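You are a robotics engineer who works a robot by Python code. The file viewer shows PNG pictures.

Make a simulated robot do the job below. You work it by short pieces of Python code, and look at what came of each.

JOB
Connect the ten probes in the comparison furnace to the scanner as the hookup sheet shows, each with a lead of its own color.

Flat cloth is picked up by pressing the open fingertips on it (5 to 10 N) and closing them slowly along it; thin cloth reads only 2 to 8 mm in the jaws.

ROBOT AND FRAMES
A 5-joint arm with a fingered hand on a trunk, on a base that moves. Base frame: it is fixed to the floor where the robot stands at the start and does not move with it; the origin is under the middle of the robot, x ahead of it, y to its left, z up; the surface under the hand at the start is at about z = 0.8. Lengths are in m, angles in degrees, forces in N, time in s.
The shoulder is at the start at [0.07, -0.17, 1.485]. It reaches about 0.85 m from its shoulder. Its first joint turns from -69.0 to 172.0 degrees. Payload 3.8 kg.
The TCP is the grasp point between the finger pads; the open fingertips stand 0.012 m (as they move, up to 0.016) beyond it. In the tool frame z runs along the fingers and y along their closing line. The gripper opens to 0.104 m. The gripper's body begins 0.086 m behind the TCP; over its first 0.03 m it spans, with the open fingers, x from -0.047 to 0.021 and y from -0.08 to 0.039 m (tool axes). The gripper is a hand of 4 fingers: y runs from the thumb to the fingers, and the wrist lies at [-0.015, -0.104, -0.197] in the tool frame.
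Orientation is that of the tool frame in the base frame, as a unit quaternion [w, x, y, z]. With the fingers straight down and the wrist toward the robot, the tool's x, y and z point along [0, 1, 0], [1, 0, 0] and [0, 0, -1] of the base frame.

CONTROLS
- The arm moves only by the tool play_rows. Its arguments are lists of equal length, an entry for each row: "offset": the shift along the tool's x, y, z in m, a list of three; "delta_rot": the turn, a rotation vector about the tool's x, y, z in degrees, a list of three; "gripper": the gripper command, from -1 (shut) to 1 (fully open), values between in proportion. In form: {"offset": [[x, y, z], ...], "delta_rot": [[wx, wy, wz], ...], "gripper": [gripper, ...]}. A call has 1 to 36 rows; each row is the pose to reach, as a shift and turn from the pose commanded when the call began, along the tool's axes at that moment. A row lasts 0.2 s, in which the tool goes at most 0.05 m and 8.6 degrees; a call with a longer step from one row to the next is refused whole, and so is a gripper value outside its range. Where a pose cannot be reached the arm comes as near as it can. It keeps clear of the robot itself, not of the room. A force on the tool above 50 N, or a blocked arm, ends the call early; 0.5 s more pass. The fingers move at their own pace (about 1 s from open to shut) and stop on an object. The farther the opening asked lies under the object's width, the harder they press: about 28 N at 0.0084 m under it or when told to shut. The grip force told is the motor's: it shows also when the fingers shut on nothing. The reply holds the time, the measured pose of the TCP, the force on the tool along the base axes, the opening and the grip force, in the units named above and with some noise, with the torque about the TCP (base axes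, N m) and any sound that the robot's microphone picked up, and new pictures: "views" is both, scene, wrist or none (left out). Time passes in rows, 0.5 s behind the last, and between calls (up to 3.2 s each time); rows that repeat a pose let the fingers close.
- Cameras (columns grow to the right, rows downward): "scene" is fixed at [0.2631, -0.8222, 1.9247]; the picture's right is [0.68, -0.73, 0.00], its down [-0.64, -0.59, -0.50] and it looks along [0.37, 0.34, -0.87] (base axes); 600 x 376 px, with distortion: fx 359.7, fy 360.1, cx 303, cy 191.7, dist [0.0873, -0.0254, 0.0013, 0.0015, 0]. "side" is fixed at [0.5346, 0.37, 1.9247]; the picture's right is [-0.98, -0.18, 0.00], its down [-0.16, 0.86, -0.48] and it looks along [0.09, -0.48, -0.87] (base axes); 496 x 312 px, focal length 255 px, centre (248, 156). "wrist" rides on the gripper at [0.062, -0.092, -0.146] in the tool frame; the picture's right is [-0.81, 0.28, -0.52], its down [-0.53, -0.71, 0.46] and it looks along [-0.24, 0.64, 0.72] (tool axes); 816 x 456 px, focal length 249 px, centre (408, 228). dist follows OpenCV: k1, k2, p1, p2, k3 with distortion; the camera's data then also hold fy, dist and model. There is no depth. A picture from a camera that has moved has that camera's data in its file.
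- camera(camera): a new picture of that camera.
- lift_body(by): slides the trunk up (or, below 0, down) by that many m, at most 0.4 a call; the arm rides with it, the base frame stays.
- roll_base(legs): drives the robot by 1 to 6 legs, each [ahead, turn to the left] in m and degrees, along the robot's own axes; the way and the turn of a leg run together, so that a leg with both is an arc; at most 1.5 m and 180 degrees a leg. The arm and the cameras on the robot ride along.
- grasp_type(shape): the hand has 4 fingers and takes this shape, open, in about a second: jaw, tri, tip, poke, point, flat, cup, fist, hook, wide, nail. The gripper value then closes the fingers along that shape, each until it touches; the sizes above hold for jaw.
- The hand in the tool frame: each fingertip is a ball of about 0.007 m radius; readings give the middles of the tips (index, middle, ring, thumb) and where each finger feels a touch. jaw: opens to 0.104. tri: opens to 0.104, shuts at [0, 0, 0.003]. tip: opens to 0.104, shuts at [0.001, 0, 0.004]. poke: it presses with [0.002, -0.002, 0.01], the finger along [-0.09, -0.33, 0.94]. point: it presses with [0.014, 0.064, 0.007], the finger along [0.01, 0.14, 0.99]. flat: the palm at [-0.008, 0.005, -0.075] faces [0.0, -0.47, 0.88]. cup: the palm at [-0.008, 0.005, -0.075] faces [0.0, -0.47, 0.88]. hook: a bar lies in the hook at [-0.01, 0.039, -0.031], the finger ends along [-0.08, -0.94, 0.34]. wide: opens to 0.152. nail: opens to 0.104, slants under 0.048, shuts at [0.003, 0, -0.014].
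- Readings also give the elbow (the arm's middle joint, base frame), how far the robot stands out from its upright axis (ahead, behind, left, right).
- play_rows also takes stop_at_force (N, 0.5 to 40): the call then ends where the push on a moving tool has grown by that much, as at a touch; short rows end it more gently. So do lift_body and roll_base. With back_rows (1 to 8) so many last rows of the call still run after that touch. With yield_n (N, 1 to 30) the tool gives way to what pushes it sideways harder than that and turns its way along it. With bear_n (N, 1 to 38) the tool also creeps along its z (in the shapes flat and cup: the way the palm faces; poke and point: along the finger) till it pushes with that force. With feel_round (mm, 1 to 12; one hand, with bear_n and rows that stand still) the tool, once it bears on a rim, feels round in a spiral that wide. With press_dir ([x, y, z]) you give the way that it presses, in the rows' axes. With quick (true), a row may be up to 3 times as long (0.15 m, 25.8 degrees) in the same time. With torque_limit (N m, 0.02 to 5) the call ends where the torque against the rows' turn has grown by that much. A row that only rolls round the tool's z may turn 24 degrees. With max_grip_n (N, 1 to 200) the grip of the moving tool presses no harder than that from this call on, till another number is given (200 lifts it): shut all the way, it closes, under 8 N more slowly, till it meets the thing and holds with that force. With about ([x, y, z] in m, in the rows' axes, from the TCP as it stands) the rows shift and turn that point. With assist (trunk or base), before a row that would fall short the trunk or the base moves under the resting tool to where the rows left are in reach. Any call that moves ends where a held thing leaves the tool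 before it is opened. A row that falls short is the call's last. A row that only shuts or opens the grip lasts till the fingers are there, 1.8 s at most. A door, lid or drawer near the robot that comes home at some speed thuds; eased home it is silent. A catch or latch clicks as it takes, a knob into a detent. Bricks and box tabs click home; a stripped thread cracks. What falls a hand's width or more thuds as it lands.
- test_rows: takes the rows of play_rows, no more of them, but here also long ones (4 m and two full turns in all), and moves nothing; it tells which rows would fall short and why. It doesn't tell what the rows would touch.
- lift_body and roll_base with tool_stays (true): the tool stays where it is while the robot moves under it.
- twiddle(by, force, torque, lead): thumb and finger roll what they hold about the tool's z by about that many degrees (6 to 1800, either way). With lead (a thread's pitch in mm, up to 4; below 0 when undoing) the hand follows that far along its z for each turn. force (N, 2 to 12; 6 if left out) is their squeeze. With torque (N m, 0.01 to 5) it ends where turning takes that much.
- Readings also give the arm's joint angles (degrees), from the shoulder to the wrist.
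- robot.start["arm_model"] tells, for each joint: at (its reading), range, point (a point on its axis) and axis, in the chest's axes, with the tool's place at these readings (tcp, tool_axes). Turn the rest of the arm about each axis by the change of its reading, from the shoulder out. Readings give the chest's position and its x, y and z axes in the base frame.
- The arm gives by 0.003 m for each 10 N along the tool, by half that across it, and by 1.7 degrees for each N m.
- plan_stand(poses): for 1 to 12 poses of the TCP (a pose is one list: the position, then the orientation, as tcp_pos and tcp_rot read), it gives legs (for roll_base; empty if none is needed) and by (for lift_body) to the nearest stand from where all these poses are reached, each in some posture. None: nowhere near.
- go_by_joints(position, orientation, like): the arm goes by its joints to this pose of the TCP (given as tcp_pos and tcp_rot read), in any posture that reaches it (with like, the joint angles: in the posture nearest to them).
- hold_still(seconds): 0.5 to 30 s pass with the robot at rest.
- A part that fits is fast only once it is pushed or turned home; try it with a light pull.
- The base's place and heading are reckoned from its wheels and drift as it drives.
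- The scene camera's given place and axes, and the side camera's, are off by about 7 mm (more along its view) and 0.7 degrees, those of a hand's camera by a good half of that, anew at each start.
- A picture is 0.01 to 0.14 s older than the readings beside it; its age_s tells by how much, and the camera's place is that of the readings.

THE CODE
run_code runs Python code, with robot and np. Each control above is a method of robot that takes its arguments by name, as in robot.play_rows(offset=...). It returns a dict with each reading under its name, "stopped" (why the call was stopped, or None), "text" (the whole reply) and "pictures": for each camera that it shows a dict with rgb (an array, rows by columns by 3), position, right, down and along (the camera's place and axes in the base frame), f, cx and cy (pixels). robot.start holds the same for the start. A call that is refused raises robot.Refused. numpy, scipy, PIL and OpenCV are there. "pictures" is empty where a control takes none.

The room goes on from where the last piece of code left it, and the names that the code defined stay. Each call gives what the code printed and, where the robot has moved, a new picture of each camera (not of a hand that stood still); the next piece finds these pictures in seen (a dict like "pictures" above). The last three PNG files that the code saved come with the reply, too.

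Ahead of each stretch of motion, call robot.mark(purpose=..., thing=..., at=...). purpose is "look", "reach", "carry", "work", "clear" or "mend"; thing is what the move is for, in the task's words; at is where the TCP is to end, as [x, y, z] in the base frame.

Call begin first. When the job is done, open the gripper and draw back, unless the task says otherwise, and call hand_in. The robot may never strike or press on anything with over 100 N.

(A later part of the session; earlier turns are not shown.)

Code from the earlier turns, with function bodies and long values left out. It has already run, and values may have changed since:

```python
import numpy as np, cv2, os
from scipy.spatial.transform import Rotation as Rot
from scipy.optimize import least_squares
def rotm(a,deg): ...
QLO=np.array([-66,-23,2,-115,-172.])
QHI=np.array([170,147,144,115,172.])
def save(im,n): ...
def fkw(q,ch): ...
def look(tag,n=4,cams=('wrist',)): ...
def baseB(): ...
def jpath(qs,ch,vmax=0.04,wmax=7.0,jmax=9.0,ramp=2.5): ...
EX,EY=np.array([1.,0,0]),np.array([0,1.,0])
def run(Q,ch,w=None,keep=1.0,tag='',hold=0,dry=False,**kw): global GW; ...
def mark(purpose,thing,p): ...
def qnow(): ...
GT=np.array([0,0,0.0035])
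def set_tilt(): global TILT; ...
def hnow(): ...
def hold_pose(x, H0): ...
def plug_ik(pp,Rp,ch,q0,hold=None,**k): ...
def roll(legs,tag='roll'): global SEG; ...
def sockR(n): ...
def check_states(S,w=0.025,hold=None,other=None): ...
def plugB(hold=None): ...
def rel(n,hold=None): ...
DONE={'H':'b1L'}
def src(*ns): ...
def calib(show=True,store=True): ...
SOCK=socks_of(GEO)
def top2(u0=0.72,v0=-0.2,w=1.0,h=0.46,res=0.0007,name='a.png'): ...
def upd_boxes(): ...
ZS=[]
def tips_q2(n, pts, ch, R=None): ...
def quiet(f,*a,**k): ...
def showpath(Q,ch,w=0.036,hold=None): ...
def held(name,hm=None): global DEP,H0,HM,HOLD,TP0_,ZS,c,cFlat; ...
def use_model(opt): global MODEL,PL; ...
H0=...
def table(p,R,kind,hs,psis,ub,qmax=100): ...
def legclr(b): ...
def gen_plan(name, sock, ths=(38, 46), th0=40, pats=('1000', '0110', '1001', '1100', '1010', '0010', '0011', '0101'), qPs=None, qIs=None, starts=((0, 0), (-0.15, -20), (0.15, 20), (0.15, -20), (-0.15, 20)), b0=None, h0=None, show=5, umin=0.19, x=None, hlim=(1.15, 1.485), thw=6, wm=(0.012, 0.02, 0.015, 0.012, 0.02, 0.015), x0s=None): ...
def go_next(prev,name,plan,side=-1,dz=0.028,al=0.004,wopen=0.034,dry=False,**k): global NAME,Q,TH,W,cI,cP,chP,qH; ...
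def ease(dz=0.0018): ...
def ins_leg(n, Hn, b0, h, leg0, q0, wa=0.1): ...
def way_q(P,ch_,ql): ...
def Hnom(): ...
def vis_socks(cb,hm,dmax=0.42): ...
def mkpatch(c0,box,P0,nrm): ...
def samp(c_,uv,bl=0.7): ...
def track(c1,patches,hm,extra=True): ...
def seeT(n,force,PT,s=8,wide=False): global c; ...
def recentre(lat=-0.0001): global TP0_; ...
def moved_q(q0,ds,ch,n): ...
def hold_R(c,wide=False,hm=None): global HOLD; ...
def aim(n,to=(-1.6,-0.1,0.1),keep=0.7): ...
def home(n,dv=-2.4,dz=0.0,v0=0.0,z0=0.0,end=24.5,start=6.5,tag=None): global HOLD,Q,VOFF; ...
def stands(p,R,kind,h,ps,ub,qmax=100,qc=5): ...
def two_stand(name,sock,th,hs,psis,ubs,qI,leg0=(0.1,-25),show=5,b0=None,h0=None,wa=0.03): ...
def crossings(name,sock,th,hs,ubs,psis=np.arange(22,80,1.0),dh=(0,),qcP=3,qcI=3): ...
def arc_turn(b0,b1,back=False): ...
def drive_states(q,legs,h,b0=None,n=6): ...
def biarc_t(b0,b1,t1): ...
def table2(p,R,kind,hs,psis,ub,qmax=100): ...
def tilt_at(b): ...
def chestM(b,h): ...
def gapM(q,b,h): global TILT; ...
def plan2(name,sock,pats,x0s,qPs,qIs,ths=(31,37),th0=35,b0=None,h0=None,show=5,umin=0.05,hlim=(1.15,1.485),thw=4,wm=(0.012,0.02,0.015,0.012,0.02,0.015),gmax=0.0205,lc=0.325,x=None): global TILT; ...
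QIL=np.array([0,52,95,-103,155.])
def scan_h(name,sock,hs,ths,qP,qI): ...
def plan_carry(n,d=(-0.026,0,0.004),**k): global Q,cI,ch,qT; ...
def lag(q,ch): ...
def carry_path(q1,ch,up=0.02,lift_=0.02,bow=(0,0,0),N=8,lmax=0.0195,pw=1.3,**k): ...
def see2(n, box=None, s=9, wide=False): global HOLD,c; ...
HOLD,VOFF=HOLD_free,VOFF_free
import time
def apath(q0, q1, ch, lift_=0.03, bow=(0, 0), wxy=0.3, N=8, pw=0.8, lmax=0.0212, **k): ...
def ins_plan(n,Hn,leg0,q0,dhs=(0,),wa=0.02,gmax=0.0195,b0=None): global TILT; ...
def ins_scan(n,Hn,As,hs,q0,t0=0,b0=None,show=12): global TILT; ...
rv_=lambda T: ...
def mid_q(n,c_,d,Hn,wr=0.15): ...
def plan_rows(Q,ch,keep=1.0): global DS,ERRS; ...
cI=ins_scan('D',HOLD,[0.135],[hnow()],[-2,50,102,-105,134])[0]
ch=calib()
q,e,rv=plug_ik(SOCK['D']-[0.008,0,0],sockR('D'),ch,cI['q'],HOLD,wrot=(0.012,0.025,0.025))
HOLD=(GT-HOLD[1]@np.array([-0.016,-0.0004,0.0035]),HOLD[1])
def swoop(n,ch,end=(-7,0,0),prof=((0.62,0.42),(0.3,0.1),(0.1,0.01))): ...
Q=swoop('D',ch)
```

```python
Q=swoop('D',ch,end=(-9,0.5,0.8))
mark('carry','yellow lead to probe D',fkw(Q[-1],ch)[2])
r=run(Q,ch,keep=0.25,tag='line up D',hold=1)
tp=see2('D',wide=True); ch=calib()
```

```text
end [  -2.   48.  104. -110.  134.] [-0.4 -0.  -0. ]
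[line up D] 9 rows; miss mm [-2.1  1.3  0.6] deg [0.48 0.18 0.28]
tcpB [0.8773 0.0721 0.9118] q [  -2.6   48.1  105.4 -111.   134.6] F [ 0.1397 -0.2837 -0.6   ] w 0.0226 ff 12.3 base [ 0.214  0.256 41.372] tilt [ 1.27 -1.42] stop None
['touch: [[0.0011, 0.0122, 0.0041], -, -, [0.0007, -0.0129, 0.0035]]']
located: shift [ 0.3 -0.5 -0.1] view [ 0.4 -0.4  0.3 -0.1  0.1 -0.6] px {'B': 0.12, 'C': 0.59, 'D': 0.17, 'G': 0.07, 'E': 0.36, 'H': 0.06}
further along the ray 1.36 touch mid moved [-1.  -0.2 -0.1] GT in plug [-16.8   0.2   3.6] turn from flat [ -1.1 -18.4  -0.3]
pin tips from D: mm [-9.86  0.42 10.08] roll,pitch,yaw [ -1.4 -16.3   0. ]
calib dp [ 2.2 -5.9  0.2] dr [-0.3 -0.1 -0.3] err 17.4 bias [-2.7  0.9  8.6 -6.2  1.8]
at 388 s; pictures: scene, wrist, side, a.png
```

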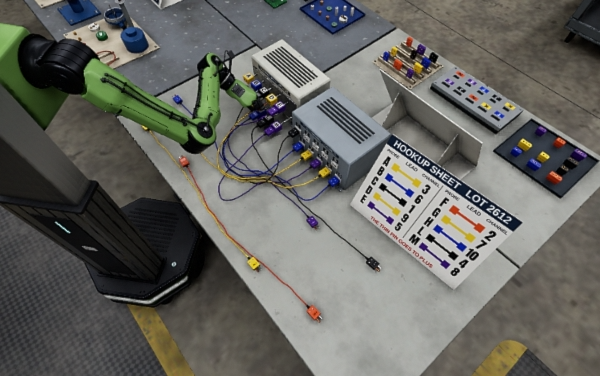

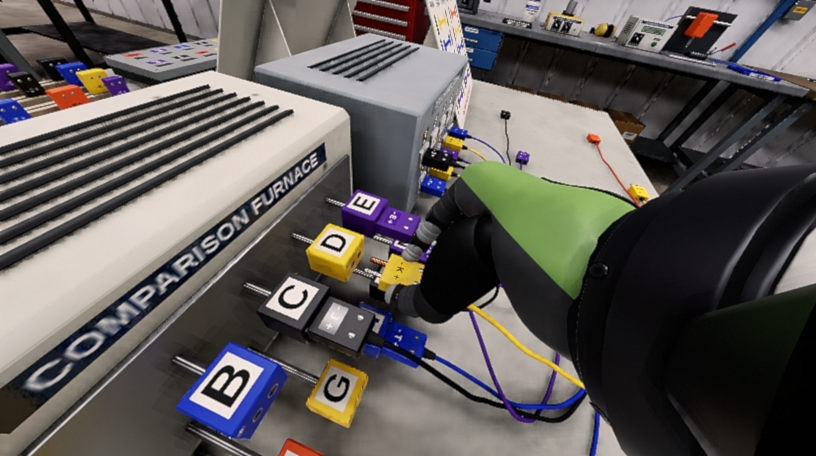

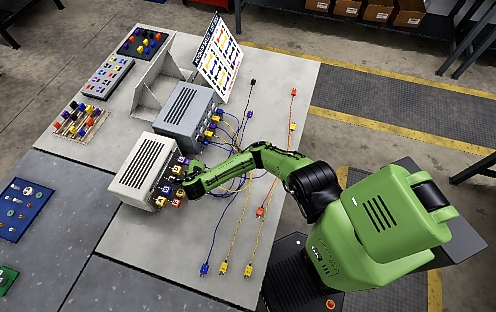

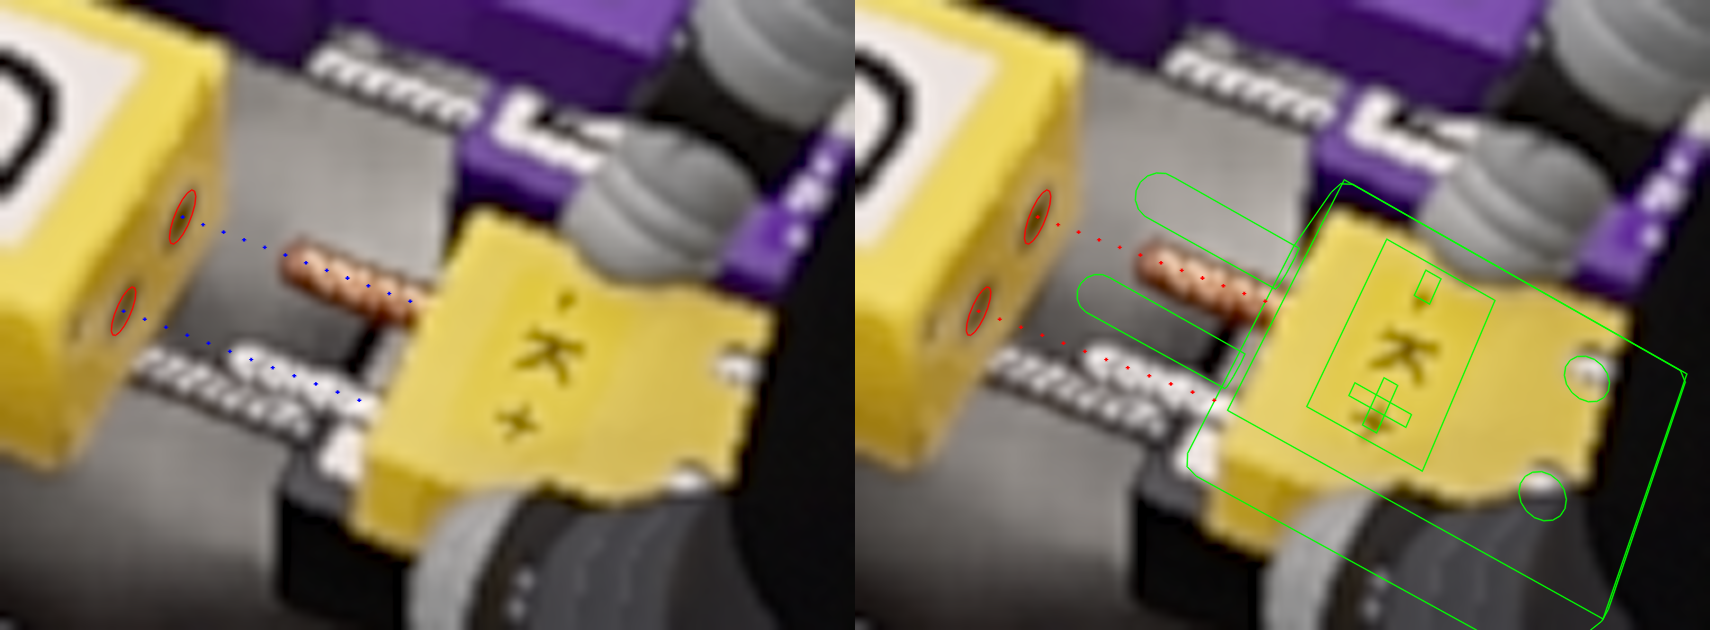

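```python
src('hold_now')
HOLD=hold_pose(np.r_[0,0,0,H0[1]@np.radians([0.5,-2,-0.1])],H0); HOLD=(GT-HOLD[1]@np.array([-0.016,-0.0004,0.0035]),HOLD[1]); Hgood=HOLD; DEP=DEP[:1]; ZS=ZS[:1]
rel('D')
tp=see2('D'); ch=calib()
```

```text
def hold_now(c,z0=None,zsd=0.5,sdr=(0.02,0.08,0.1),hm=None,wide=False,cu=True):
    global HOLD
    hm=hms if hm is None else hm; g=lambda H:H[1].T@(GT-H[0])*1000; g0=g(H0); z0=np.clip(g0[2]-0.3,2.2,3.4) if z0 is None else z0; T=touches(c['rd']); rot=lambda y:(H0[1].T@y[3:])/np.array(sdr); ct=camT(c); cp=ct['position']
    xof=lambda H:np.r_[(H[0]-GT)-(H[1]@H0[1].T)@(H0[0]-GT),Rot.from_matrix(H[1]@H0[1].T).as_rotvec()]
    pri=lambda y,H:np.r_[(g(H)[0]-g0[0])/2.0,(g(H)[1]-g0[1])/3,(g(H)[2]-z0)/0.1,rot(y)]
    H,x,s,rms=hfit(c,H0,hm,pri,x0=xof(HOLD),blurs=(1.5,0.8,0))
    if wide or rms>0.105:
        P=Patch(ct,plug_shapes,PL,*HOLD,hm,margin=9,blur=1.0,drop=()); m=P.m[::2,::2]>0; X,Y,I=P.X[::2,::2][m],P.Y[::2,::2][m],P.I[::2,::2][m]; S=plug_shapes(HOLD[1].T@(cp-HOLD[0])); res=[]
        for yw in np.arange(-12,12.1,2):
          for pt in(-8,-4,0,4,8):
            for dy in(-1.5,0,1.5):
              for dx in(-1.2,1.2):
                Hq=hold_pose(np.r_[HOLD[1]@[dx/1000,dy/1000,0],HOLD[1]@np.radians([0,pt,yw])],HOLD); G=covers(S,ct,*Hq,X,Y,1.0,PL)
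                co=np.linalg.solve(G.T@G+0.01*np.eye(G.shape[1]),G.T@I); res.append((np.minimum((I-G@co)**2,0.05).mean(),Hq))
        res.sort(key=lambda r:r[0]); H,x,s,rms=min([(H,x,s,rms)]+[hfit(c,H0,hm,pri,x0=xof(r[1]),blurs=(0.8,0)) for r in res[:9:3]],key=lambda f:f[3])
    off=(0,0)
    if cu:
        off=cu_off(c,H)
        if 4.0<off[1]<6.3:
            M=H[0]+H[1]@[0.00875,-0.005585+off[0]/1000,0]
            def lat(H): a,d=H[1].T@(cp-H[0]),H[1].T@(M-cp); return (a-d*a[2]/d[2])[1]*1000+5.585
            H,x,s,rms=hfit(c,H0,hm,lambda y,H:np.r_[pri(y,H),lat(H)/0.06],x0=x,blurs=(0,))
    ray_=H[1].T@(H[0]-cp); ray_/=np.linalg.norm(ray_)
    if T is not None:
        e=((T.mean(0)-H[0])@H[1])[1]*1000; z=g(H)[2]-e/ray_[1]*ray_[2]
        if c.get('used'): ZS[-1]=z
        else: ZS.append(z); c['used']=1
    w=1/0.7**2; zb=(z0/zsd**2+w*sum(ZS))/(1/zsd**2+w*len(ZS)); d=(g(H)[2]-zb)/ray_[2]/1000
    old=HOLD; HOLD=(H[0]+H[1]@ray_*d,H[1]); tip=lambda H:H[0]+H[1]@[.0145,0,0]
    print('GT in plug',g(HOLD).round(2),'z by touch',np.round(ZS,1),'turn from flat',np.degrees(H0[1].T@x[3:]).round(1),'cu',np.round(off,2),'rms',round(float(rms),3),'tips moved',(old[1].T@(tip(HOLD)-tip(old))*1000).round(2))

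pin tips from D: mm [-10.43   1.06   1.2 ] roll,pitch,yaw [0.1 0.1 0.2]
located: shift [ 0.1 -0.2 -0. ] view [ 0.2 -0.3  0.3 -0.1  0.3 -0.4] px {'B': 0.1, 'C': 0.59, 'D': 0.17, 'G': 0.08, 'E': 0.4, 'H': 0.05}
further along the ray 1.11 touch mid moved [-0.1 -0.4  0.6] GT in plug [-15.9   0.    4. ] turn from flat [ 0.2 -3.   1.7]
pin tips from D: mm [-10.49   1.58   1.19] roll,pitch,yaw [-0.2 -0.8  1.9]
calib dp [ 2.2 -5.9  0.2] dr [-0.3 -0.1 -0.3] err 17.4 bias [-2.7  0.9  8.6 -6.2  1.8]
at 388 s; pictures: scene, wrist, side, a.png
```

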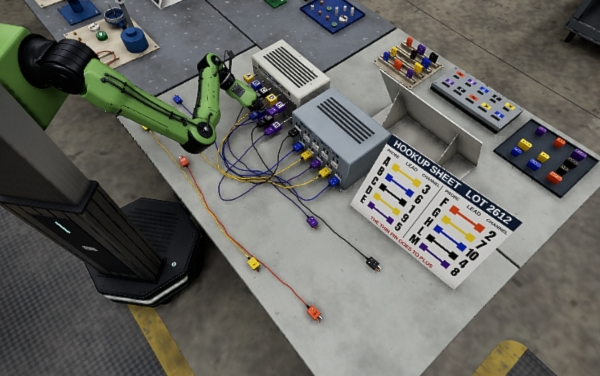

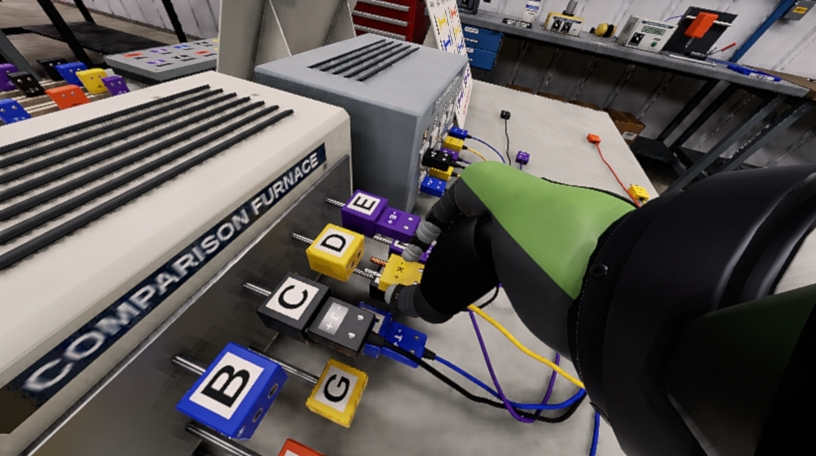

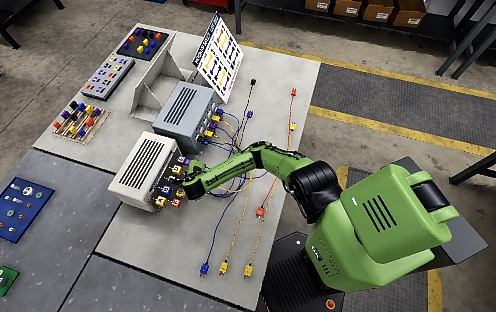

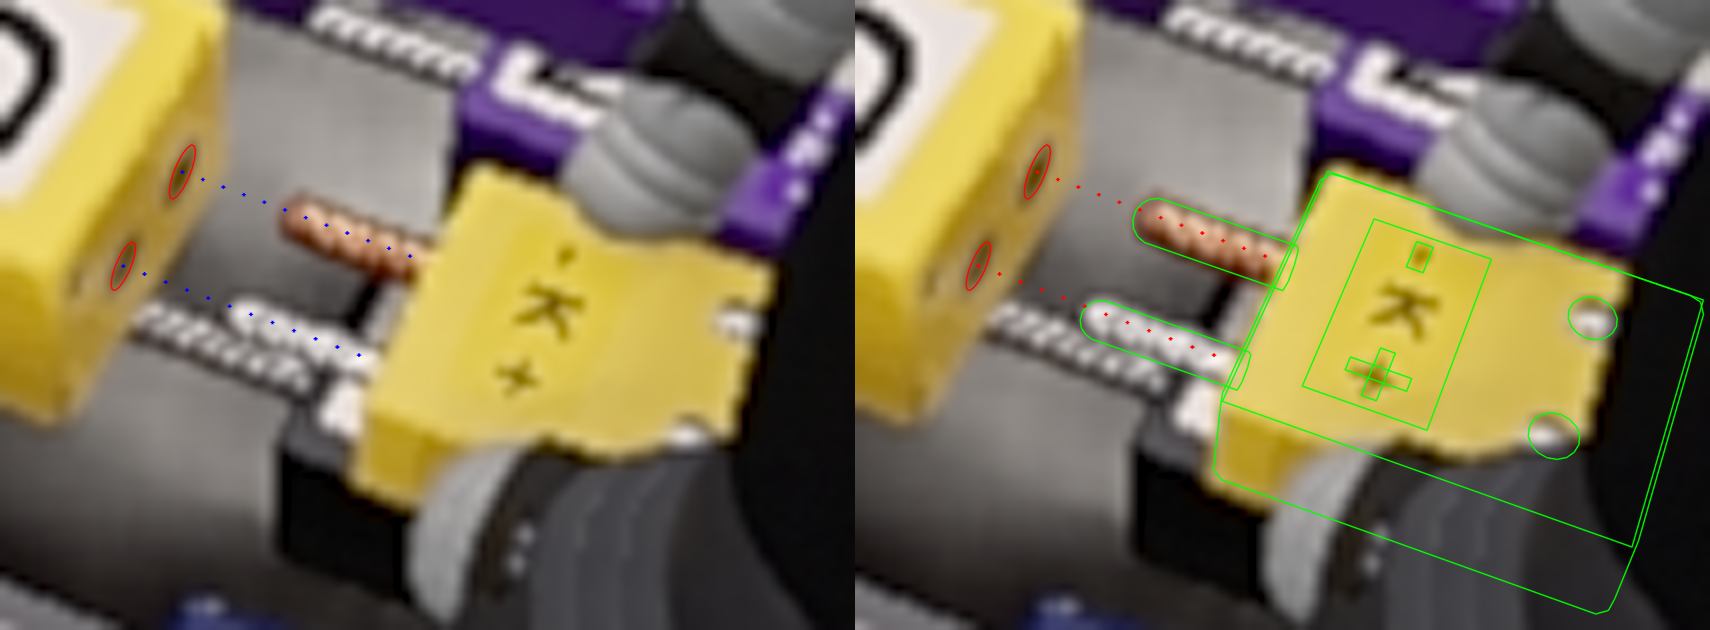

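```python
def hmix(A,B,a=0.5):
    R=A[1]@Rot.from_rotvec(a*Rot.from_matrix(A[1].T@B[1]).as_rotvec()).as_matrix(); t=np.array([0.0145,0,0]); return ((1-a)*(A[0]+A[1]@t)+a*(B[0]+B[1]@t)-R@t,R)
HOLD=hmix(Hgood,HOLD); rel('D')
mark('work','yellow lead into probe D',SOCK['D']-[0.03,0,-0.005])
r=aim('D',to=(-2.0,-0.1,-0.1),keep=0.8)
Hprev=HOLD; tp=see2('D'); ch=calib(); rel('D',Hprev)
```

```text
pin tips from D: mm [-10.47   1.32   1.2 ] roll,pitch,yaw [-0.  -0.3  1. ]
[aim D] 4 rows; miss mm [-0.1  0.3  0.5] deg [ 0.16 -0.13  0.08]
tcpB [0.8863 0.0703 0.911 ] q [  -1.7   48.1  103.7 -109.6  134. ] F [-0.1583 -0.324  -0.4   ] w 0.0226 ff 12.5 base [ 0.215  0.257 41.252] tilt [ 1.27 -1.42] stop None
['touch: [[0.0025, 0.0123, 0.0041], -, -, [0.0011, -0.0127, 0.0032]]']
located: shift [0.1 0.  0. ] view [ 0.1  0.  -0.4 -0.7  0.7  0.4] px {'B': 0.07, 'C': 0.59, 'D': 0.21, 'G': 0.21, 'E': 0.47, 'H': 0.09}
further along the ray 0.88 touch mid moved [ 0.7 -0.6  1.1] GT in plug [-16.   -0.1   4. ] turn from flat [-0.  -3.   1.3]
pin tips from D: mm [-2.1   0.63 -0.14] roll,pitch,yaw [-0.1 -1.   1.6]
calib dp [ 1.7 -5.8 -0. ] dr [-0.4  0.1 -0.3] err 17.5 bias [-2.9  0.9  8.8 -6.1  2.1]
pin tips from D: mm [-2.12  0.47 -0.13] roll,pitch,yaw [ 0.2 -0.5  1.1]
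at 389 s; pictures: scene, wrist, side, a.png
```

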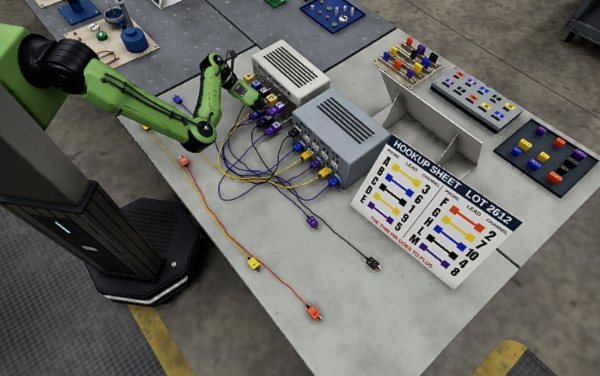

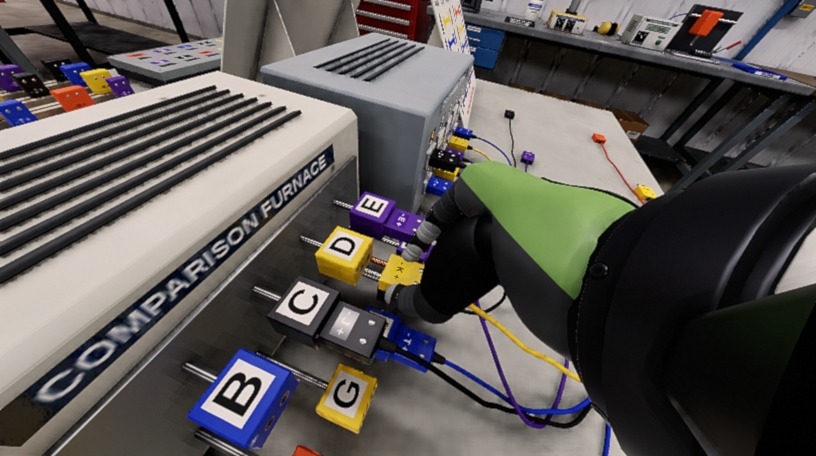

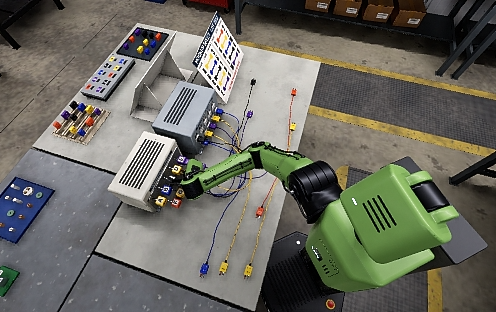

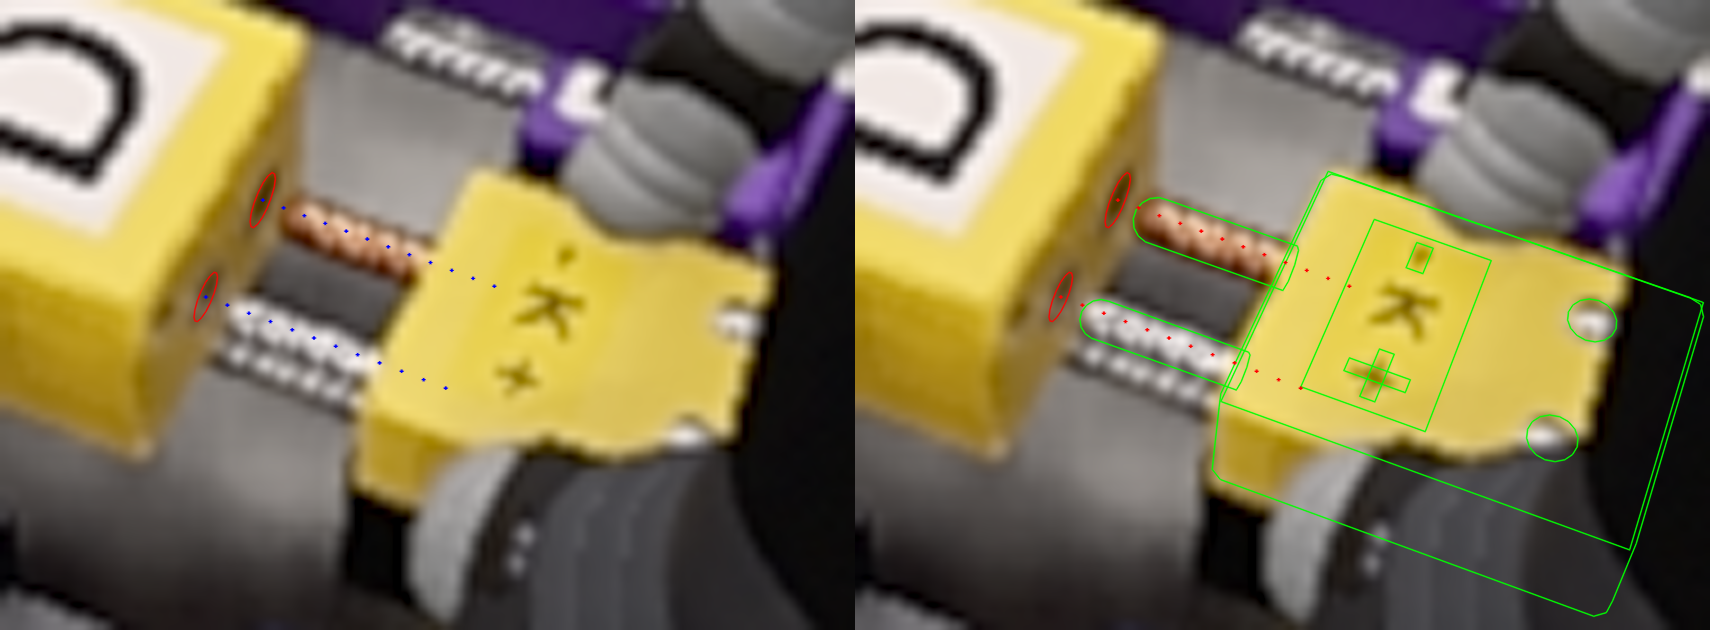

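```python
HOLD=hmix(Hprev,HOLD); HOLD_free=HOLD; VOFF_free=VOFF.copy(); Rk=plugB()[1]
r=run(tips_q2('D',[(-0.8,0.0,0),(1.0,-0.1,0),(3,0,0),(5,0.2,0)],ch,R=Rk),ch,tag='feed D',hold=1)
tp=see2('D'); rel('D',HOLD_free)
```

```text
[feed D] 5 rows; miss mm [0.3 0.4 1.1] deg [-0.22 -0.08  0.16]
tcpB [0.8938 0.0703 0.9122] q [  -0.7   48.1  102.4 -109.   133.2] F [-2.1213  0.017   0.1   ] w 0.0227 ff 12.9 base [ 0.215  0.257 41.27 ] tilt [ 1.26 -1.42] stop None
['touch: [[0.0012, 0.0118, 0.0042], -, -, [0.0014, -0.013, 0.0034]]']
located: shift [-0.2 -0.1 -0. ] view [-0.9 -0.3 -0.4 -0.3  0.3 -0.5] px {'C': 0.61, 'D': 0.23, 'G': 0.13, 'E': 0.46, 'H': 1.05}
further along the ray 0.6 touch mid moved [ 0.6 -0.2  0.6] GT in plug [-15.5  -0.1   3.8] turn from flat [-0.5  1.8 -0.3]
pin tips from D: mm [ 3.31 -0.69 -1.19] roll,pitch,yaw [-0.7  3.7  0.2]
pin tips from D: mm [4.1  0.12 1.08] roll,pitch,yaw [ 0.  -0.8  1.5]
at 390 s; pictures: scene, wrist, side, a.png
```

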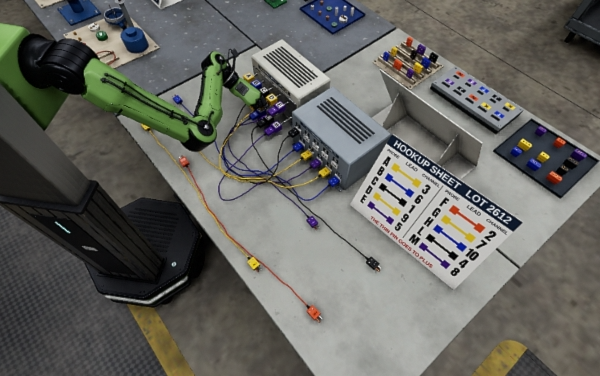

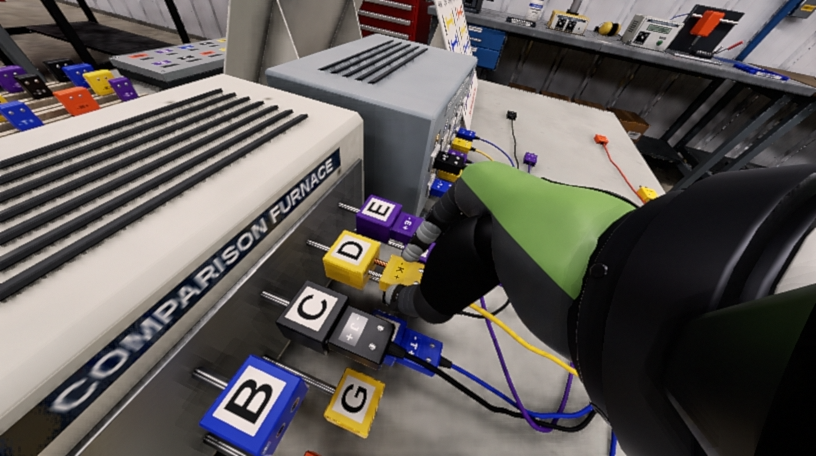

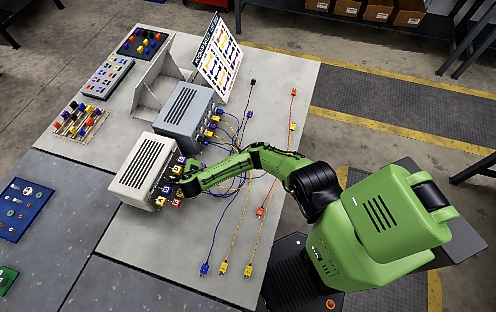

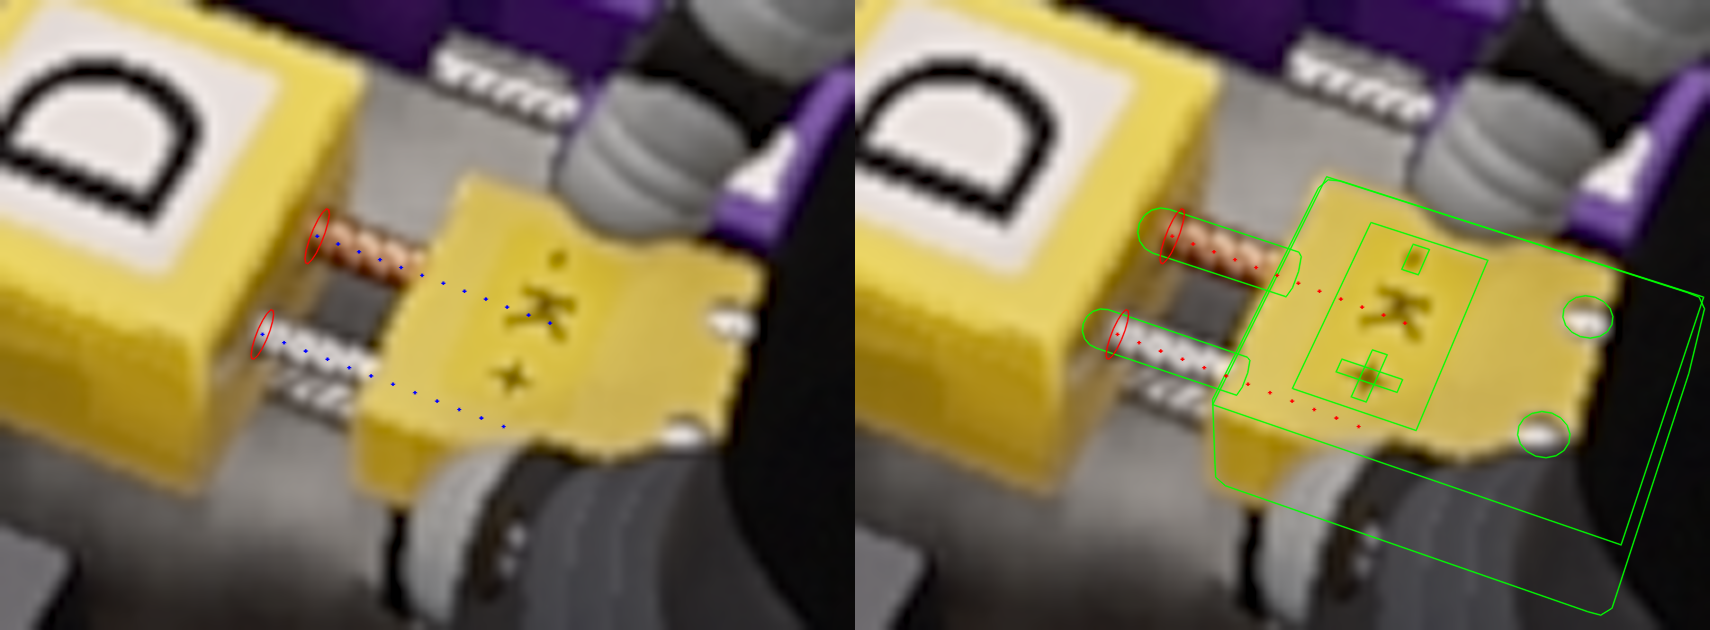

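```python
HOLD,VOFF=HOLD_free,VOFF_free
r=run(tips_q2('D',[(7.5,0.6,-0.5),(10.5,1.2,-0.8),(14,1.9,-0.9)],ch,R=Rk),ch,tag='feed D b',hold=1)
tp=see2('D'); rel('D',HOLD_free)
```

```text
[feed D b] 4 rows; miss mm [-2.6 -1.4 -0.7] deg [-0.2   0.24 -0.27]
tcpB [0.8999 0.0702 0.9096] q [   1.1   47.6  100.  -107.9  132.2] F [-7.1757 -0.6625  1.3   ] w 0.0204 ff 28.1 base [ 0.214  0.257 41.261] tilt [ 1.18 -1.42] stop None
['touch: [[-0.0009, 0.013, 0.0026], -, -, [0.001, -0.013, 0.002]]']
located: shift [0.1 0.1 0. ] view [ 0.4  0.4  0.7 -0.3  0.2  0.8] px {'C': 0.45, 'G': 0.04, 'E': 0.37, 'H': 0.85}
further along the ray 0.14 touch mid moved [ 0.5 -0.4  1. ] GT in plug [-14.    0.3   3.5] turn from flat [-1.1 -3.1  1.3]
pin tips from D: mm [ 9.89  0.48 -0.04] roll,pitch,yaw [-0.6 -0.8  1.4]
pin tips from D: mm [11.85  0.97 -0.64] roll,pitch,yaw [ 0.6 -0.4  1.2]
at 391 s; pictures: scene, wrist, side, a.png
```

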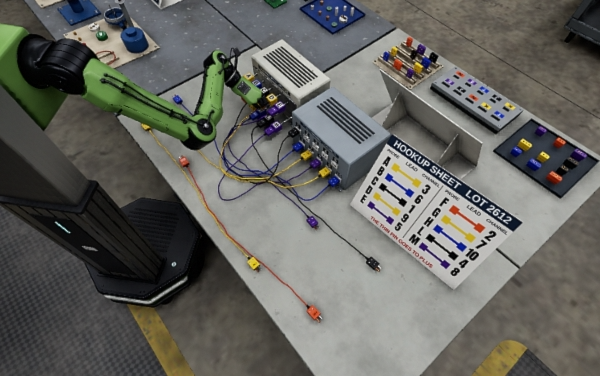

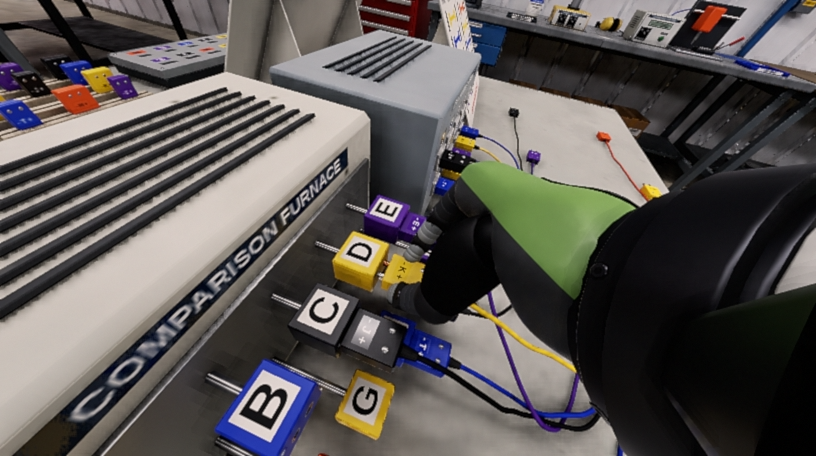

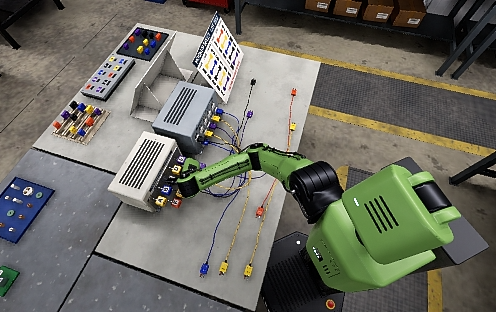

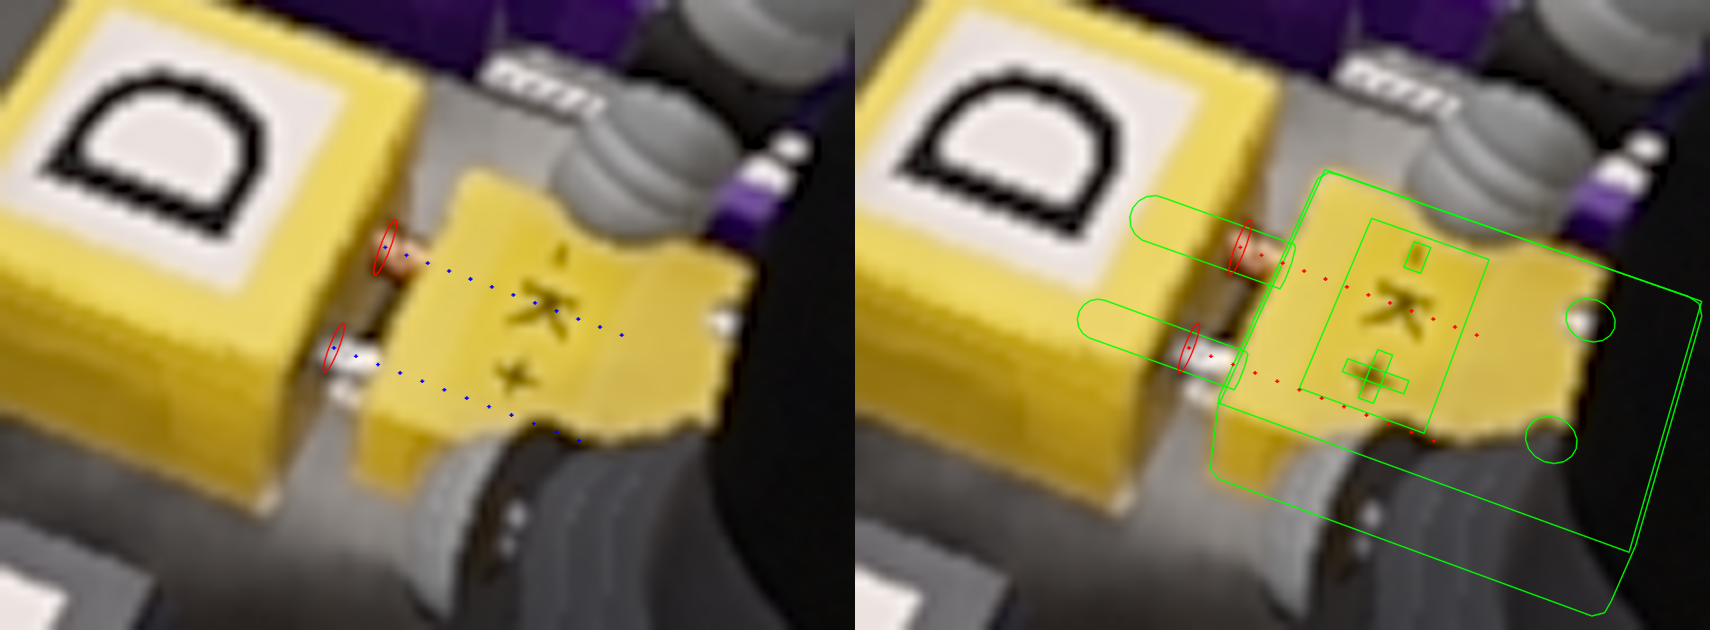

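```python
HOLD,VOFF=HOLD_free,VOFF_free
r=run(tips_q2('D',[(17.5,2.5,-0.7),(21,3.1,-0.6),(24.5,3.7,-0.5)],ch,R=Rk),ch,tag='home D',hold=1)
c=look('home D',8); save(cv2.resize(np.clip(c['rgb'],0,255).astype(np.uint8)[200:340,300:460],None,fx=7,fy=7,interpolation=cv2.INTER_CUBIC),'a.png')
```

```text
[home D] 4 rows; miss mm [-6.4 -1.9  1.5] deg [-0.5   0.53 -0.55]
tcpB [0.9066 0.0713 0.9122] q [   2.7   47.3   98.  -107.2  131.1] F [-13.5047  -1.6194   1.6   ] w 0.0204 ff 28.4 base [ 0.214  0.257 41.28 ] tilt [ 1.09 -1.41] stop None
['touch: [[0.0004, 0.0125, 0.0032], -, -, [0.0001, -0.0132, 0.0017]]', 'heard: snap']
at 392 s; pictures: scene, wrist, side, a.png
```

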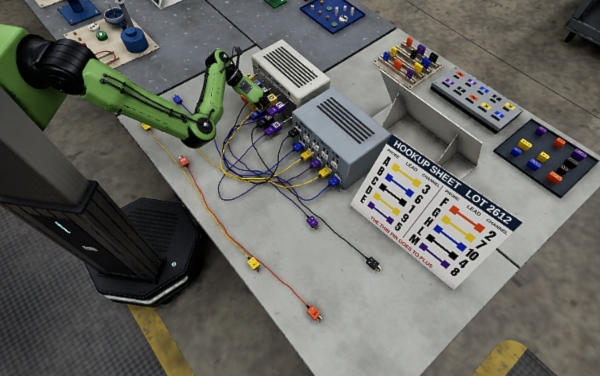

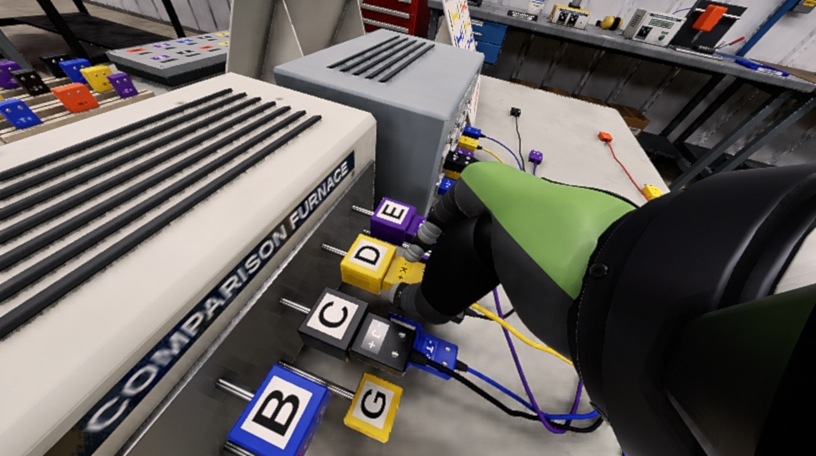

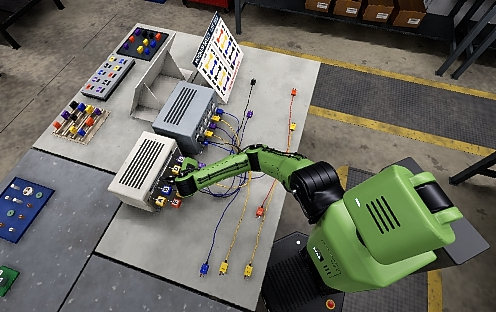

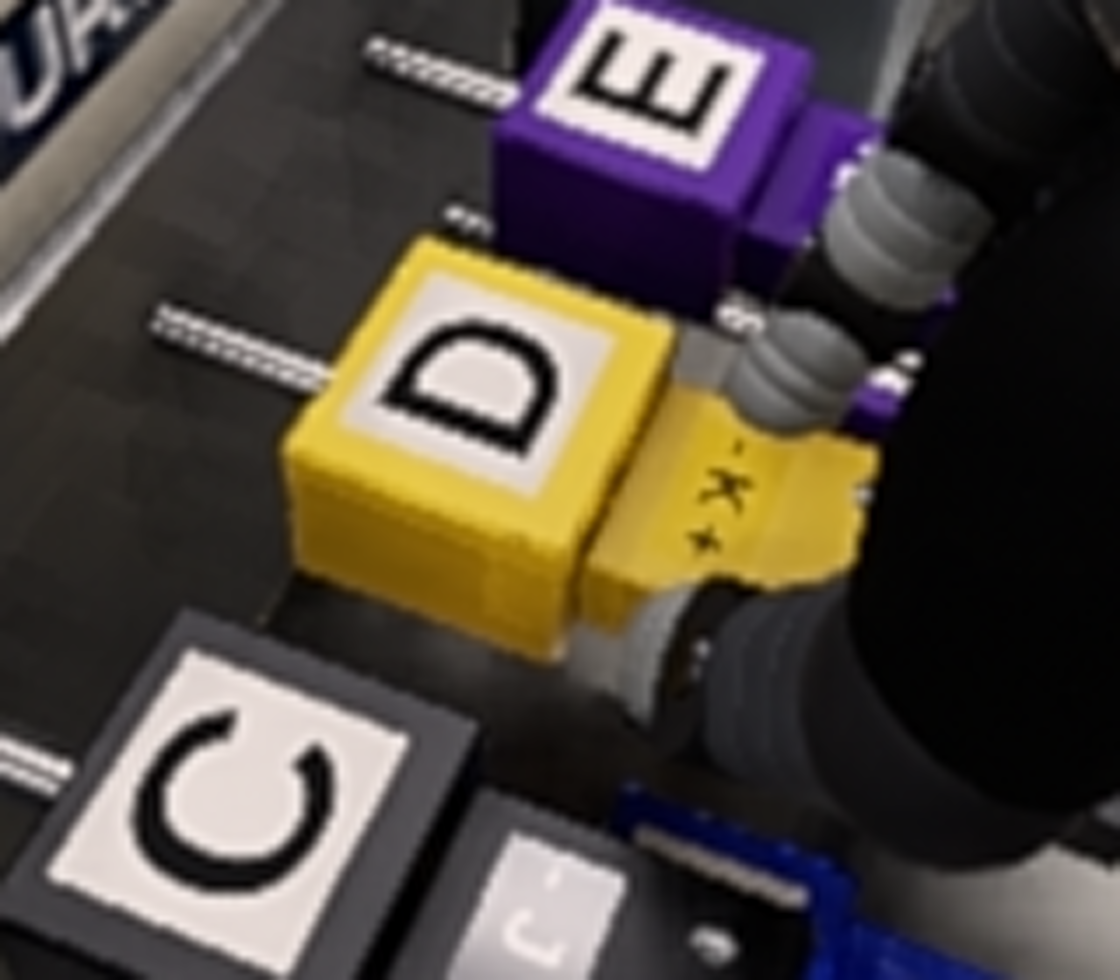

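```python
DONE['D']='y2L'; upd_boxes(); TILT=rotm(EX,1.9)
top2(u0=0.70,v0=0.05,w=0.9,h=0.5,res=0.0006)
t0=time.time()
x0s=[(0,0,0,0,0,0),(-0.1,0,-0.05,0.08,0,0.0),(-0.22,25,-0.1,0,0,0)]
out=plan2('y1L','G',('0100','0101','1100','1000','0110','0010','1010','1110'),x0s,[[-7,22,95,-40,72],[-15,47,123,-67,109]],[QIL],ths=(33,38),th0=36,show=10,umin=0.02)
print(time.time()-t0)
```

```text
1010: total 5.5 tilt 36.3 res 0.0 moves [-0.25  -4.651 -0.     0.22  18.909 -0.   ]
a -0.250 t -4.7 h 1.301 b [ 0.02   0.1   36.629] q [ 10.   0.  85. -42.  49.] k [ 0.5 -0.6  0. ] ax [0.5 0.4 0.8] s 0.15 gap 1 qc 0.1 tot 0.1
a 0.220 t 18.9 h 1.301 b [ 0.172  0.257 55.538] q [ -17.   51.   99. -102.  163.] k [ 0.1 -1.1  0.9] ax [0.7 0.7 0.1] s 0.18 gap 21 qc 1.2 tot 1.9
1010: total 5.6 tilt 36.4 res 0.0 moves [-0.216 -7.    -0.     0.182 21.632 -0.   ]
a -0.216 t -7.0 h 1.301 b [ 0.044  0.125 34.28 ] q [  6.  -2.  90. -43.  46.] k [ 0.4 -0.6 -0. ] ax [0.5 0.3 0.8] s 0.16 gap 4 qc 0.1 tot 0.1
a 0.182 t 21.6 h 1.301 b [ 0.172  0.253 55.912] q [ -17.   51.   99. -103.  164.] k [ 0.1 -1.1  0.9] ax [0.7 0.7 0.1] s 0.18 gap 21 qc 1.3 tot 1.9
1110: total 5.7 tilt 37.7 res 0.0 moves [-0.256 -1.255 -0.037  0.169 17.243 -0.   ]
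a -0.256 t -1.3 h 1.263 b [ 0.02   0.09  40.025] q [ 10.   3.  93. -48.  54.] k [ 0.5 -0.6  0. ] ax [0.4 0.4 0.8] s 0.16 gap 4 qc 0.1 tot 0.1
a 0.169 t 17.2 h 1.263 b [ 0.131  0.216 57.268] q [  -8.   52.   96. -105.  158.] k [-0.1 -1.2  0.8] ax [0.8 0.6 0.2] s 0.18 gap 20 qc 1.0 tot 1.3
1110: total 5.7 tilt 37.7 res 0.0 moves [-0.248 -2.08  -0.026  0.196 16.501  0.   ]
a -0.248 t -2.1 h 1.275 b [ 0.025  0.097 39.2  ] q [  9.   3.  92. -46.  53.] k [ 0.5 -0.6  0. ] ax [0.5 0.4 0.8] s 0.16 gap 5 qc 0.1 tot 0.1
a 0.196 t 16.5 h 1.275 b [ 0.157  0.241 55.702] q [ -14.   52.  100. -105.  162.] k [-0.  -1.2  0.9] ax [0.8 0.6 0.2] s 0.18 gap 19 qc 1.1 tot 1.3
1100: total 10.0 tilt 35.0 res 0.0 moves [-0.36  39.455 -0.113 -0.    -0.    -0.   ]
a -0.360 t 39.5 h 1.187 b [ 0.043 -0.052 80.735] q [ -3.  45. 109. -73. 109.] k [ 0.7 -0.4  0.7] ax [-0.2  0.9  0.5] s 0.15 gap 20 qc 2.4 tot 2.8
a -0.000 t -0.0 h 1.187 b [ 0.043 -0.052 80.735] q [  20.   57.   62. -107.  148.] k [-0.9 -1.6  0.3] ax [0.8 0.2 0.5] s 0.18 gap 15 qc 2.9 tot 2.9
1010: total 12.9 tilt 33.0 res 0.3 moves [ -0.443  72.634   0.     -0.023 -20.435  -0.   ]
a -0.443 t 72.6 h 1.301 b [  0.125  -0.148 113.914] q [-41.  64.  98. -68. 166.] k [0.4 0.2 1.1] ax [-0.7  0.7 -0.2] s 0.11 gap 22 qc 2.1 tot 3.3
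a -0.023 t -20.4 h 1.301 b [ 0.131 -0.17  93.48 ] q [ 20.  49.  43. -99. 161.] k [-0.8 -1.5  0.8] ax [0.8 0.4 0.4] s 0.17 gap 21 qc 2.0 tot 2.5
1110: total 14.3 tilt 36.9 res 0.0 moves [-0.291 32.872 -0.141 -0.135 13.973  0.   ]
a -0.291 t 32.9 h 1.160 b [ 0.061  0.014 74.152] q [ -7.  45. 121. -77. 108.] k [ 0.8 -0.4  0.7] ax [-0.2  0.8  0.5] s 0.13 gap 21 qc 4.5 tot 5.1
a -0.135 t 14.0 h 1.160 b [ 0.04  -0.119 88.125] q [  24.   61.   54. -106.  149.] k [-1.1 -1.7  0.3] ax [0.8 0.1 0.6] s 0.19 gap 18 qc 3.5 tot 3.6
97.93290972709656
at 392 s; pictures: a.png
```

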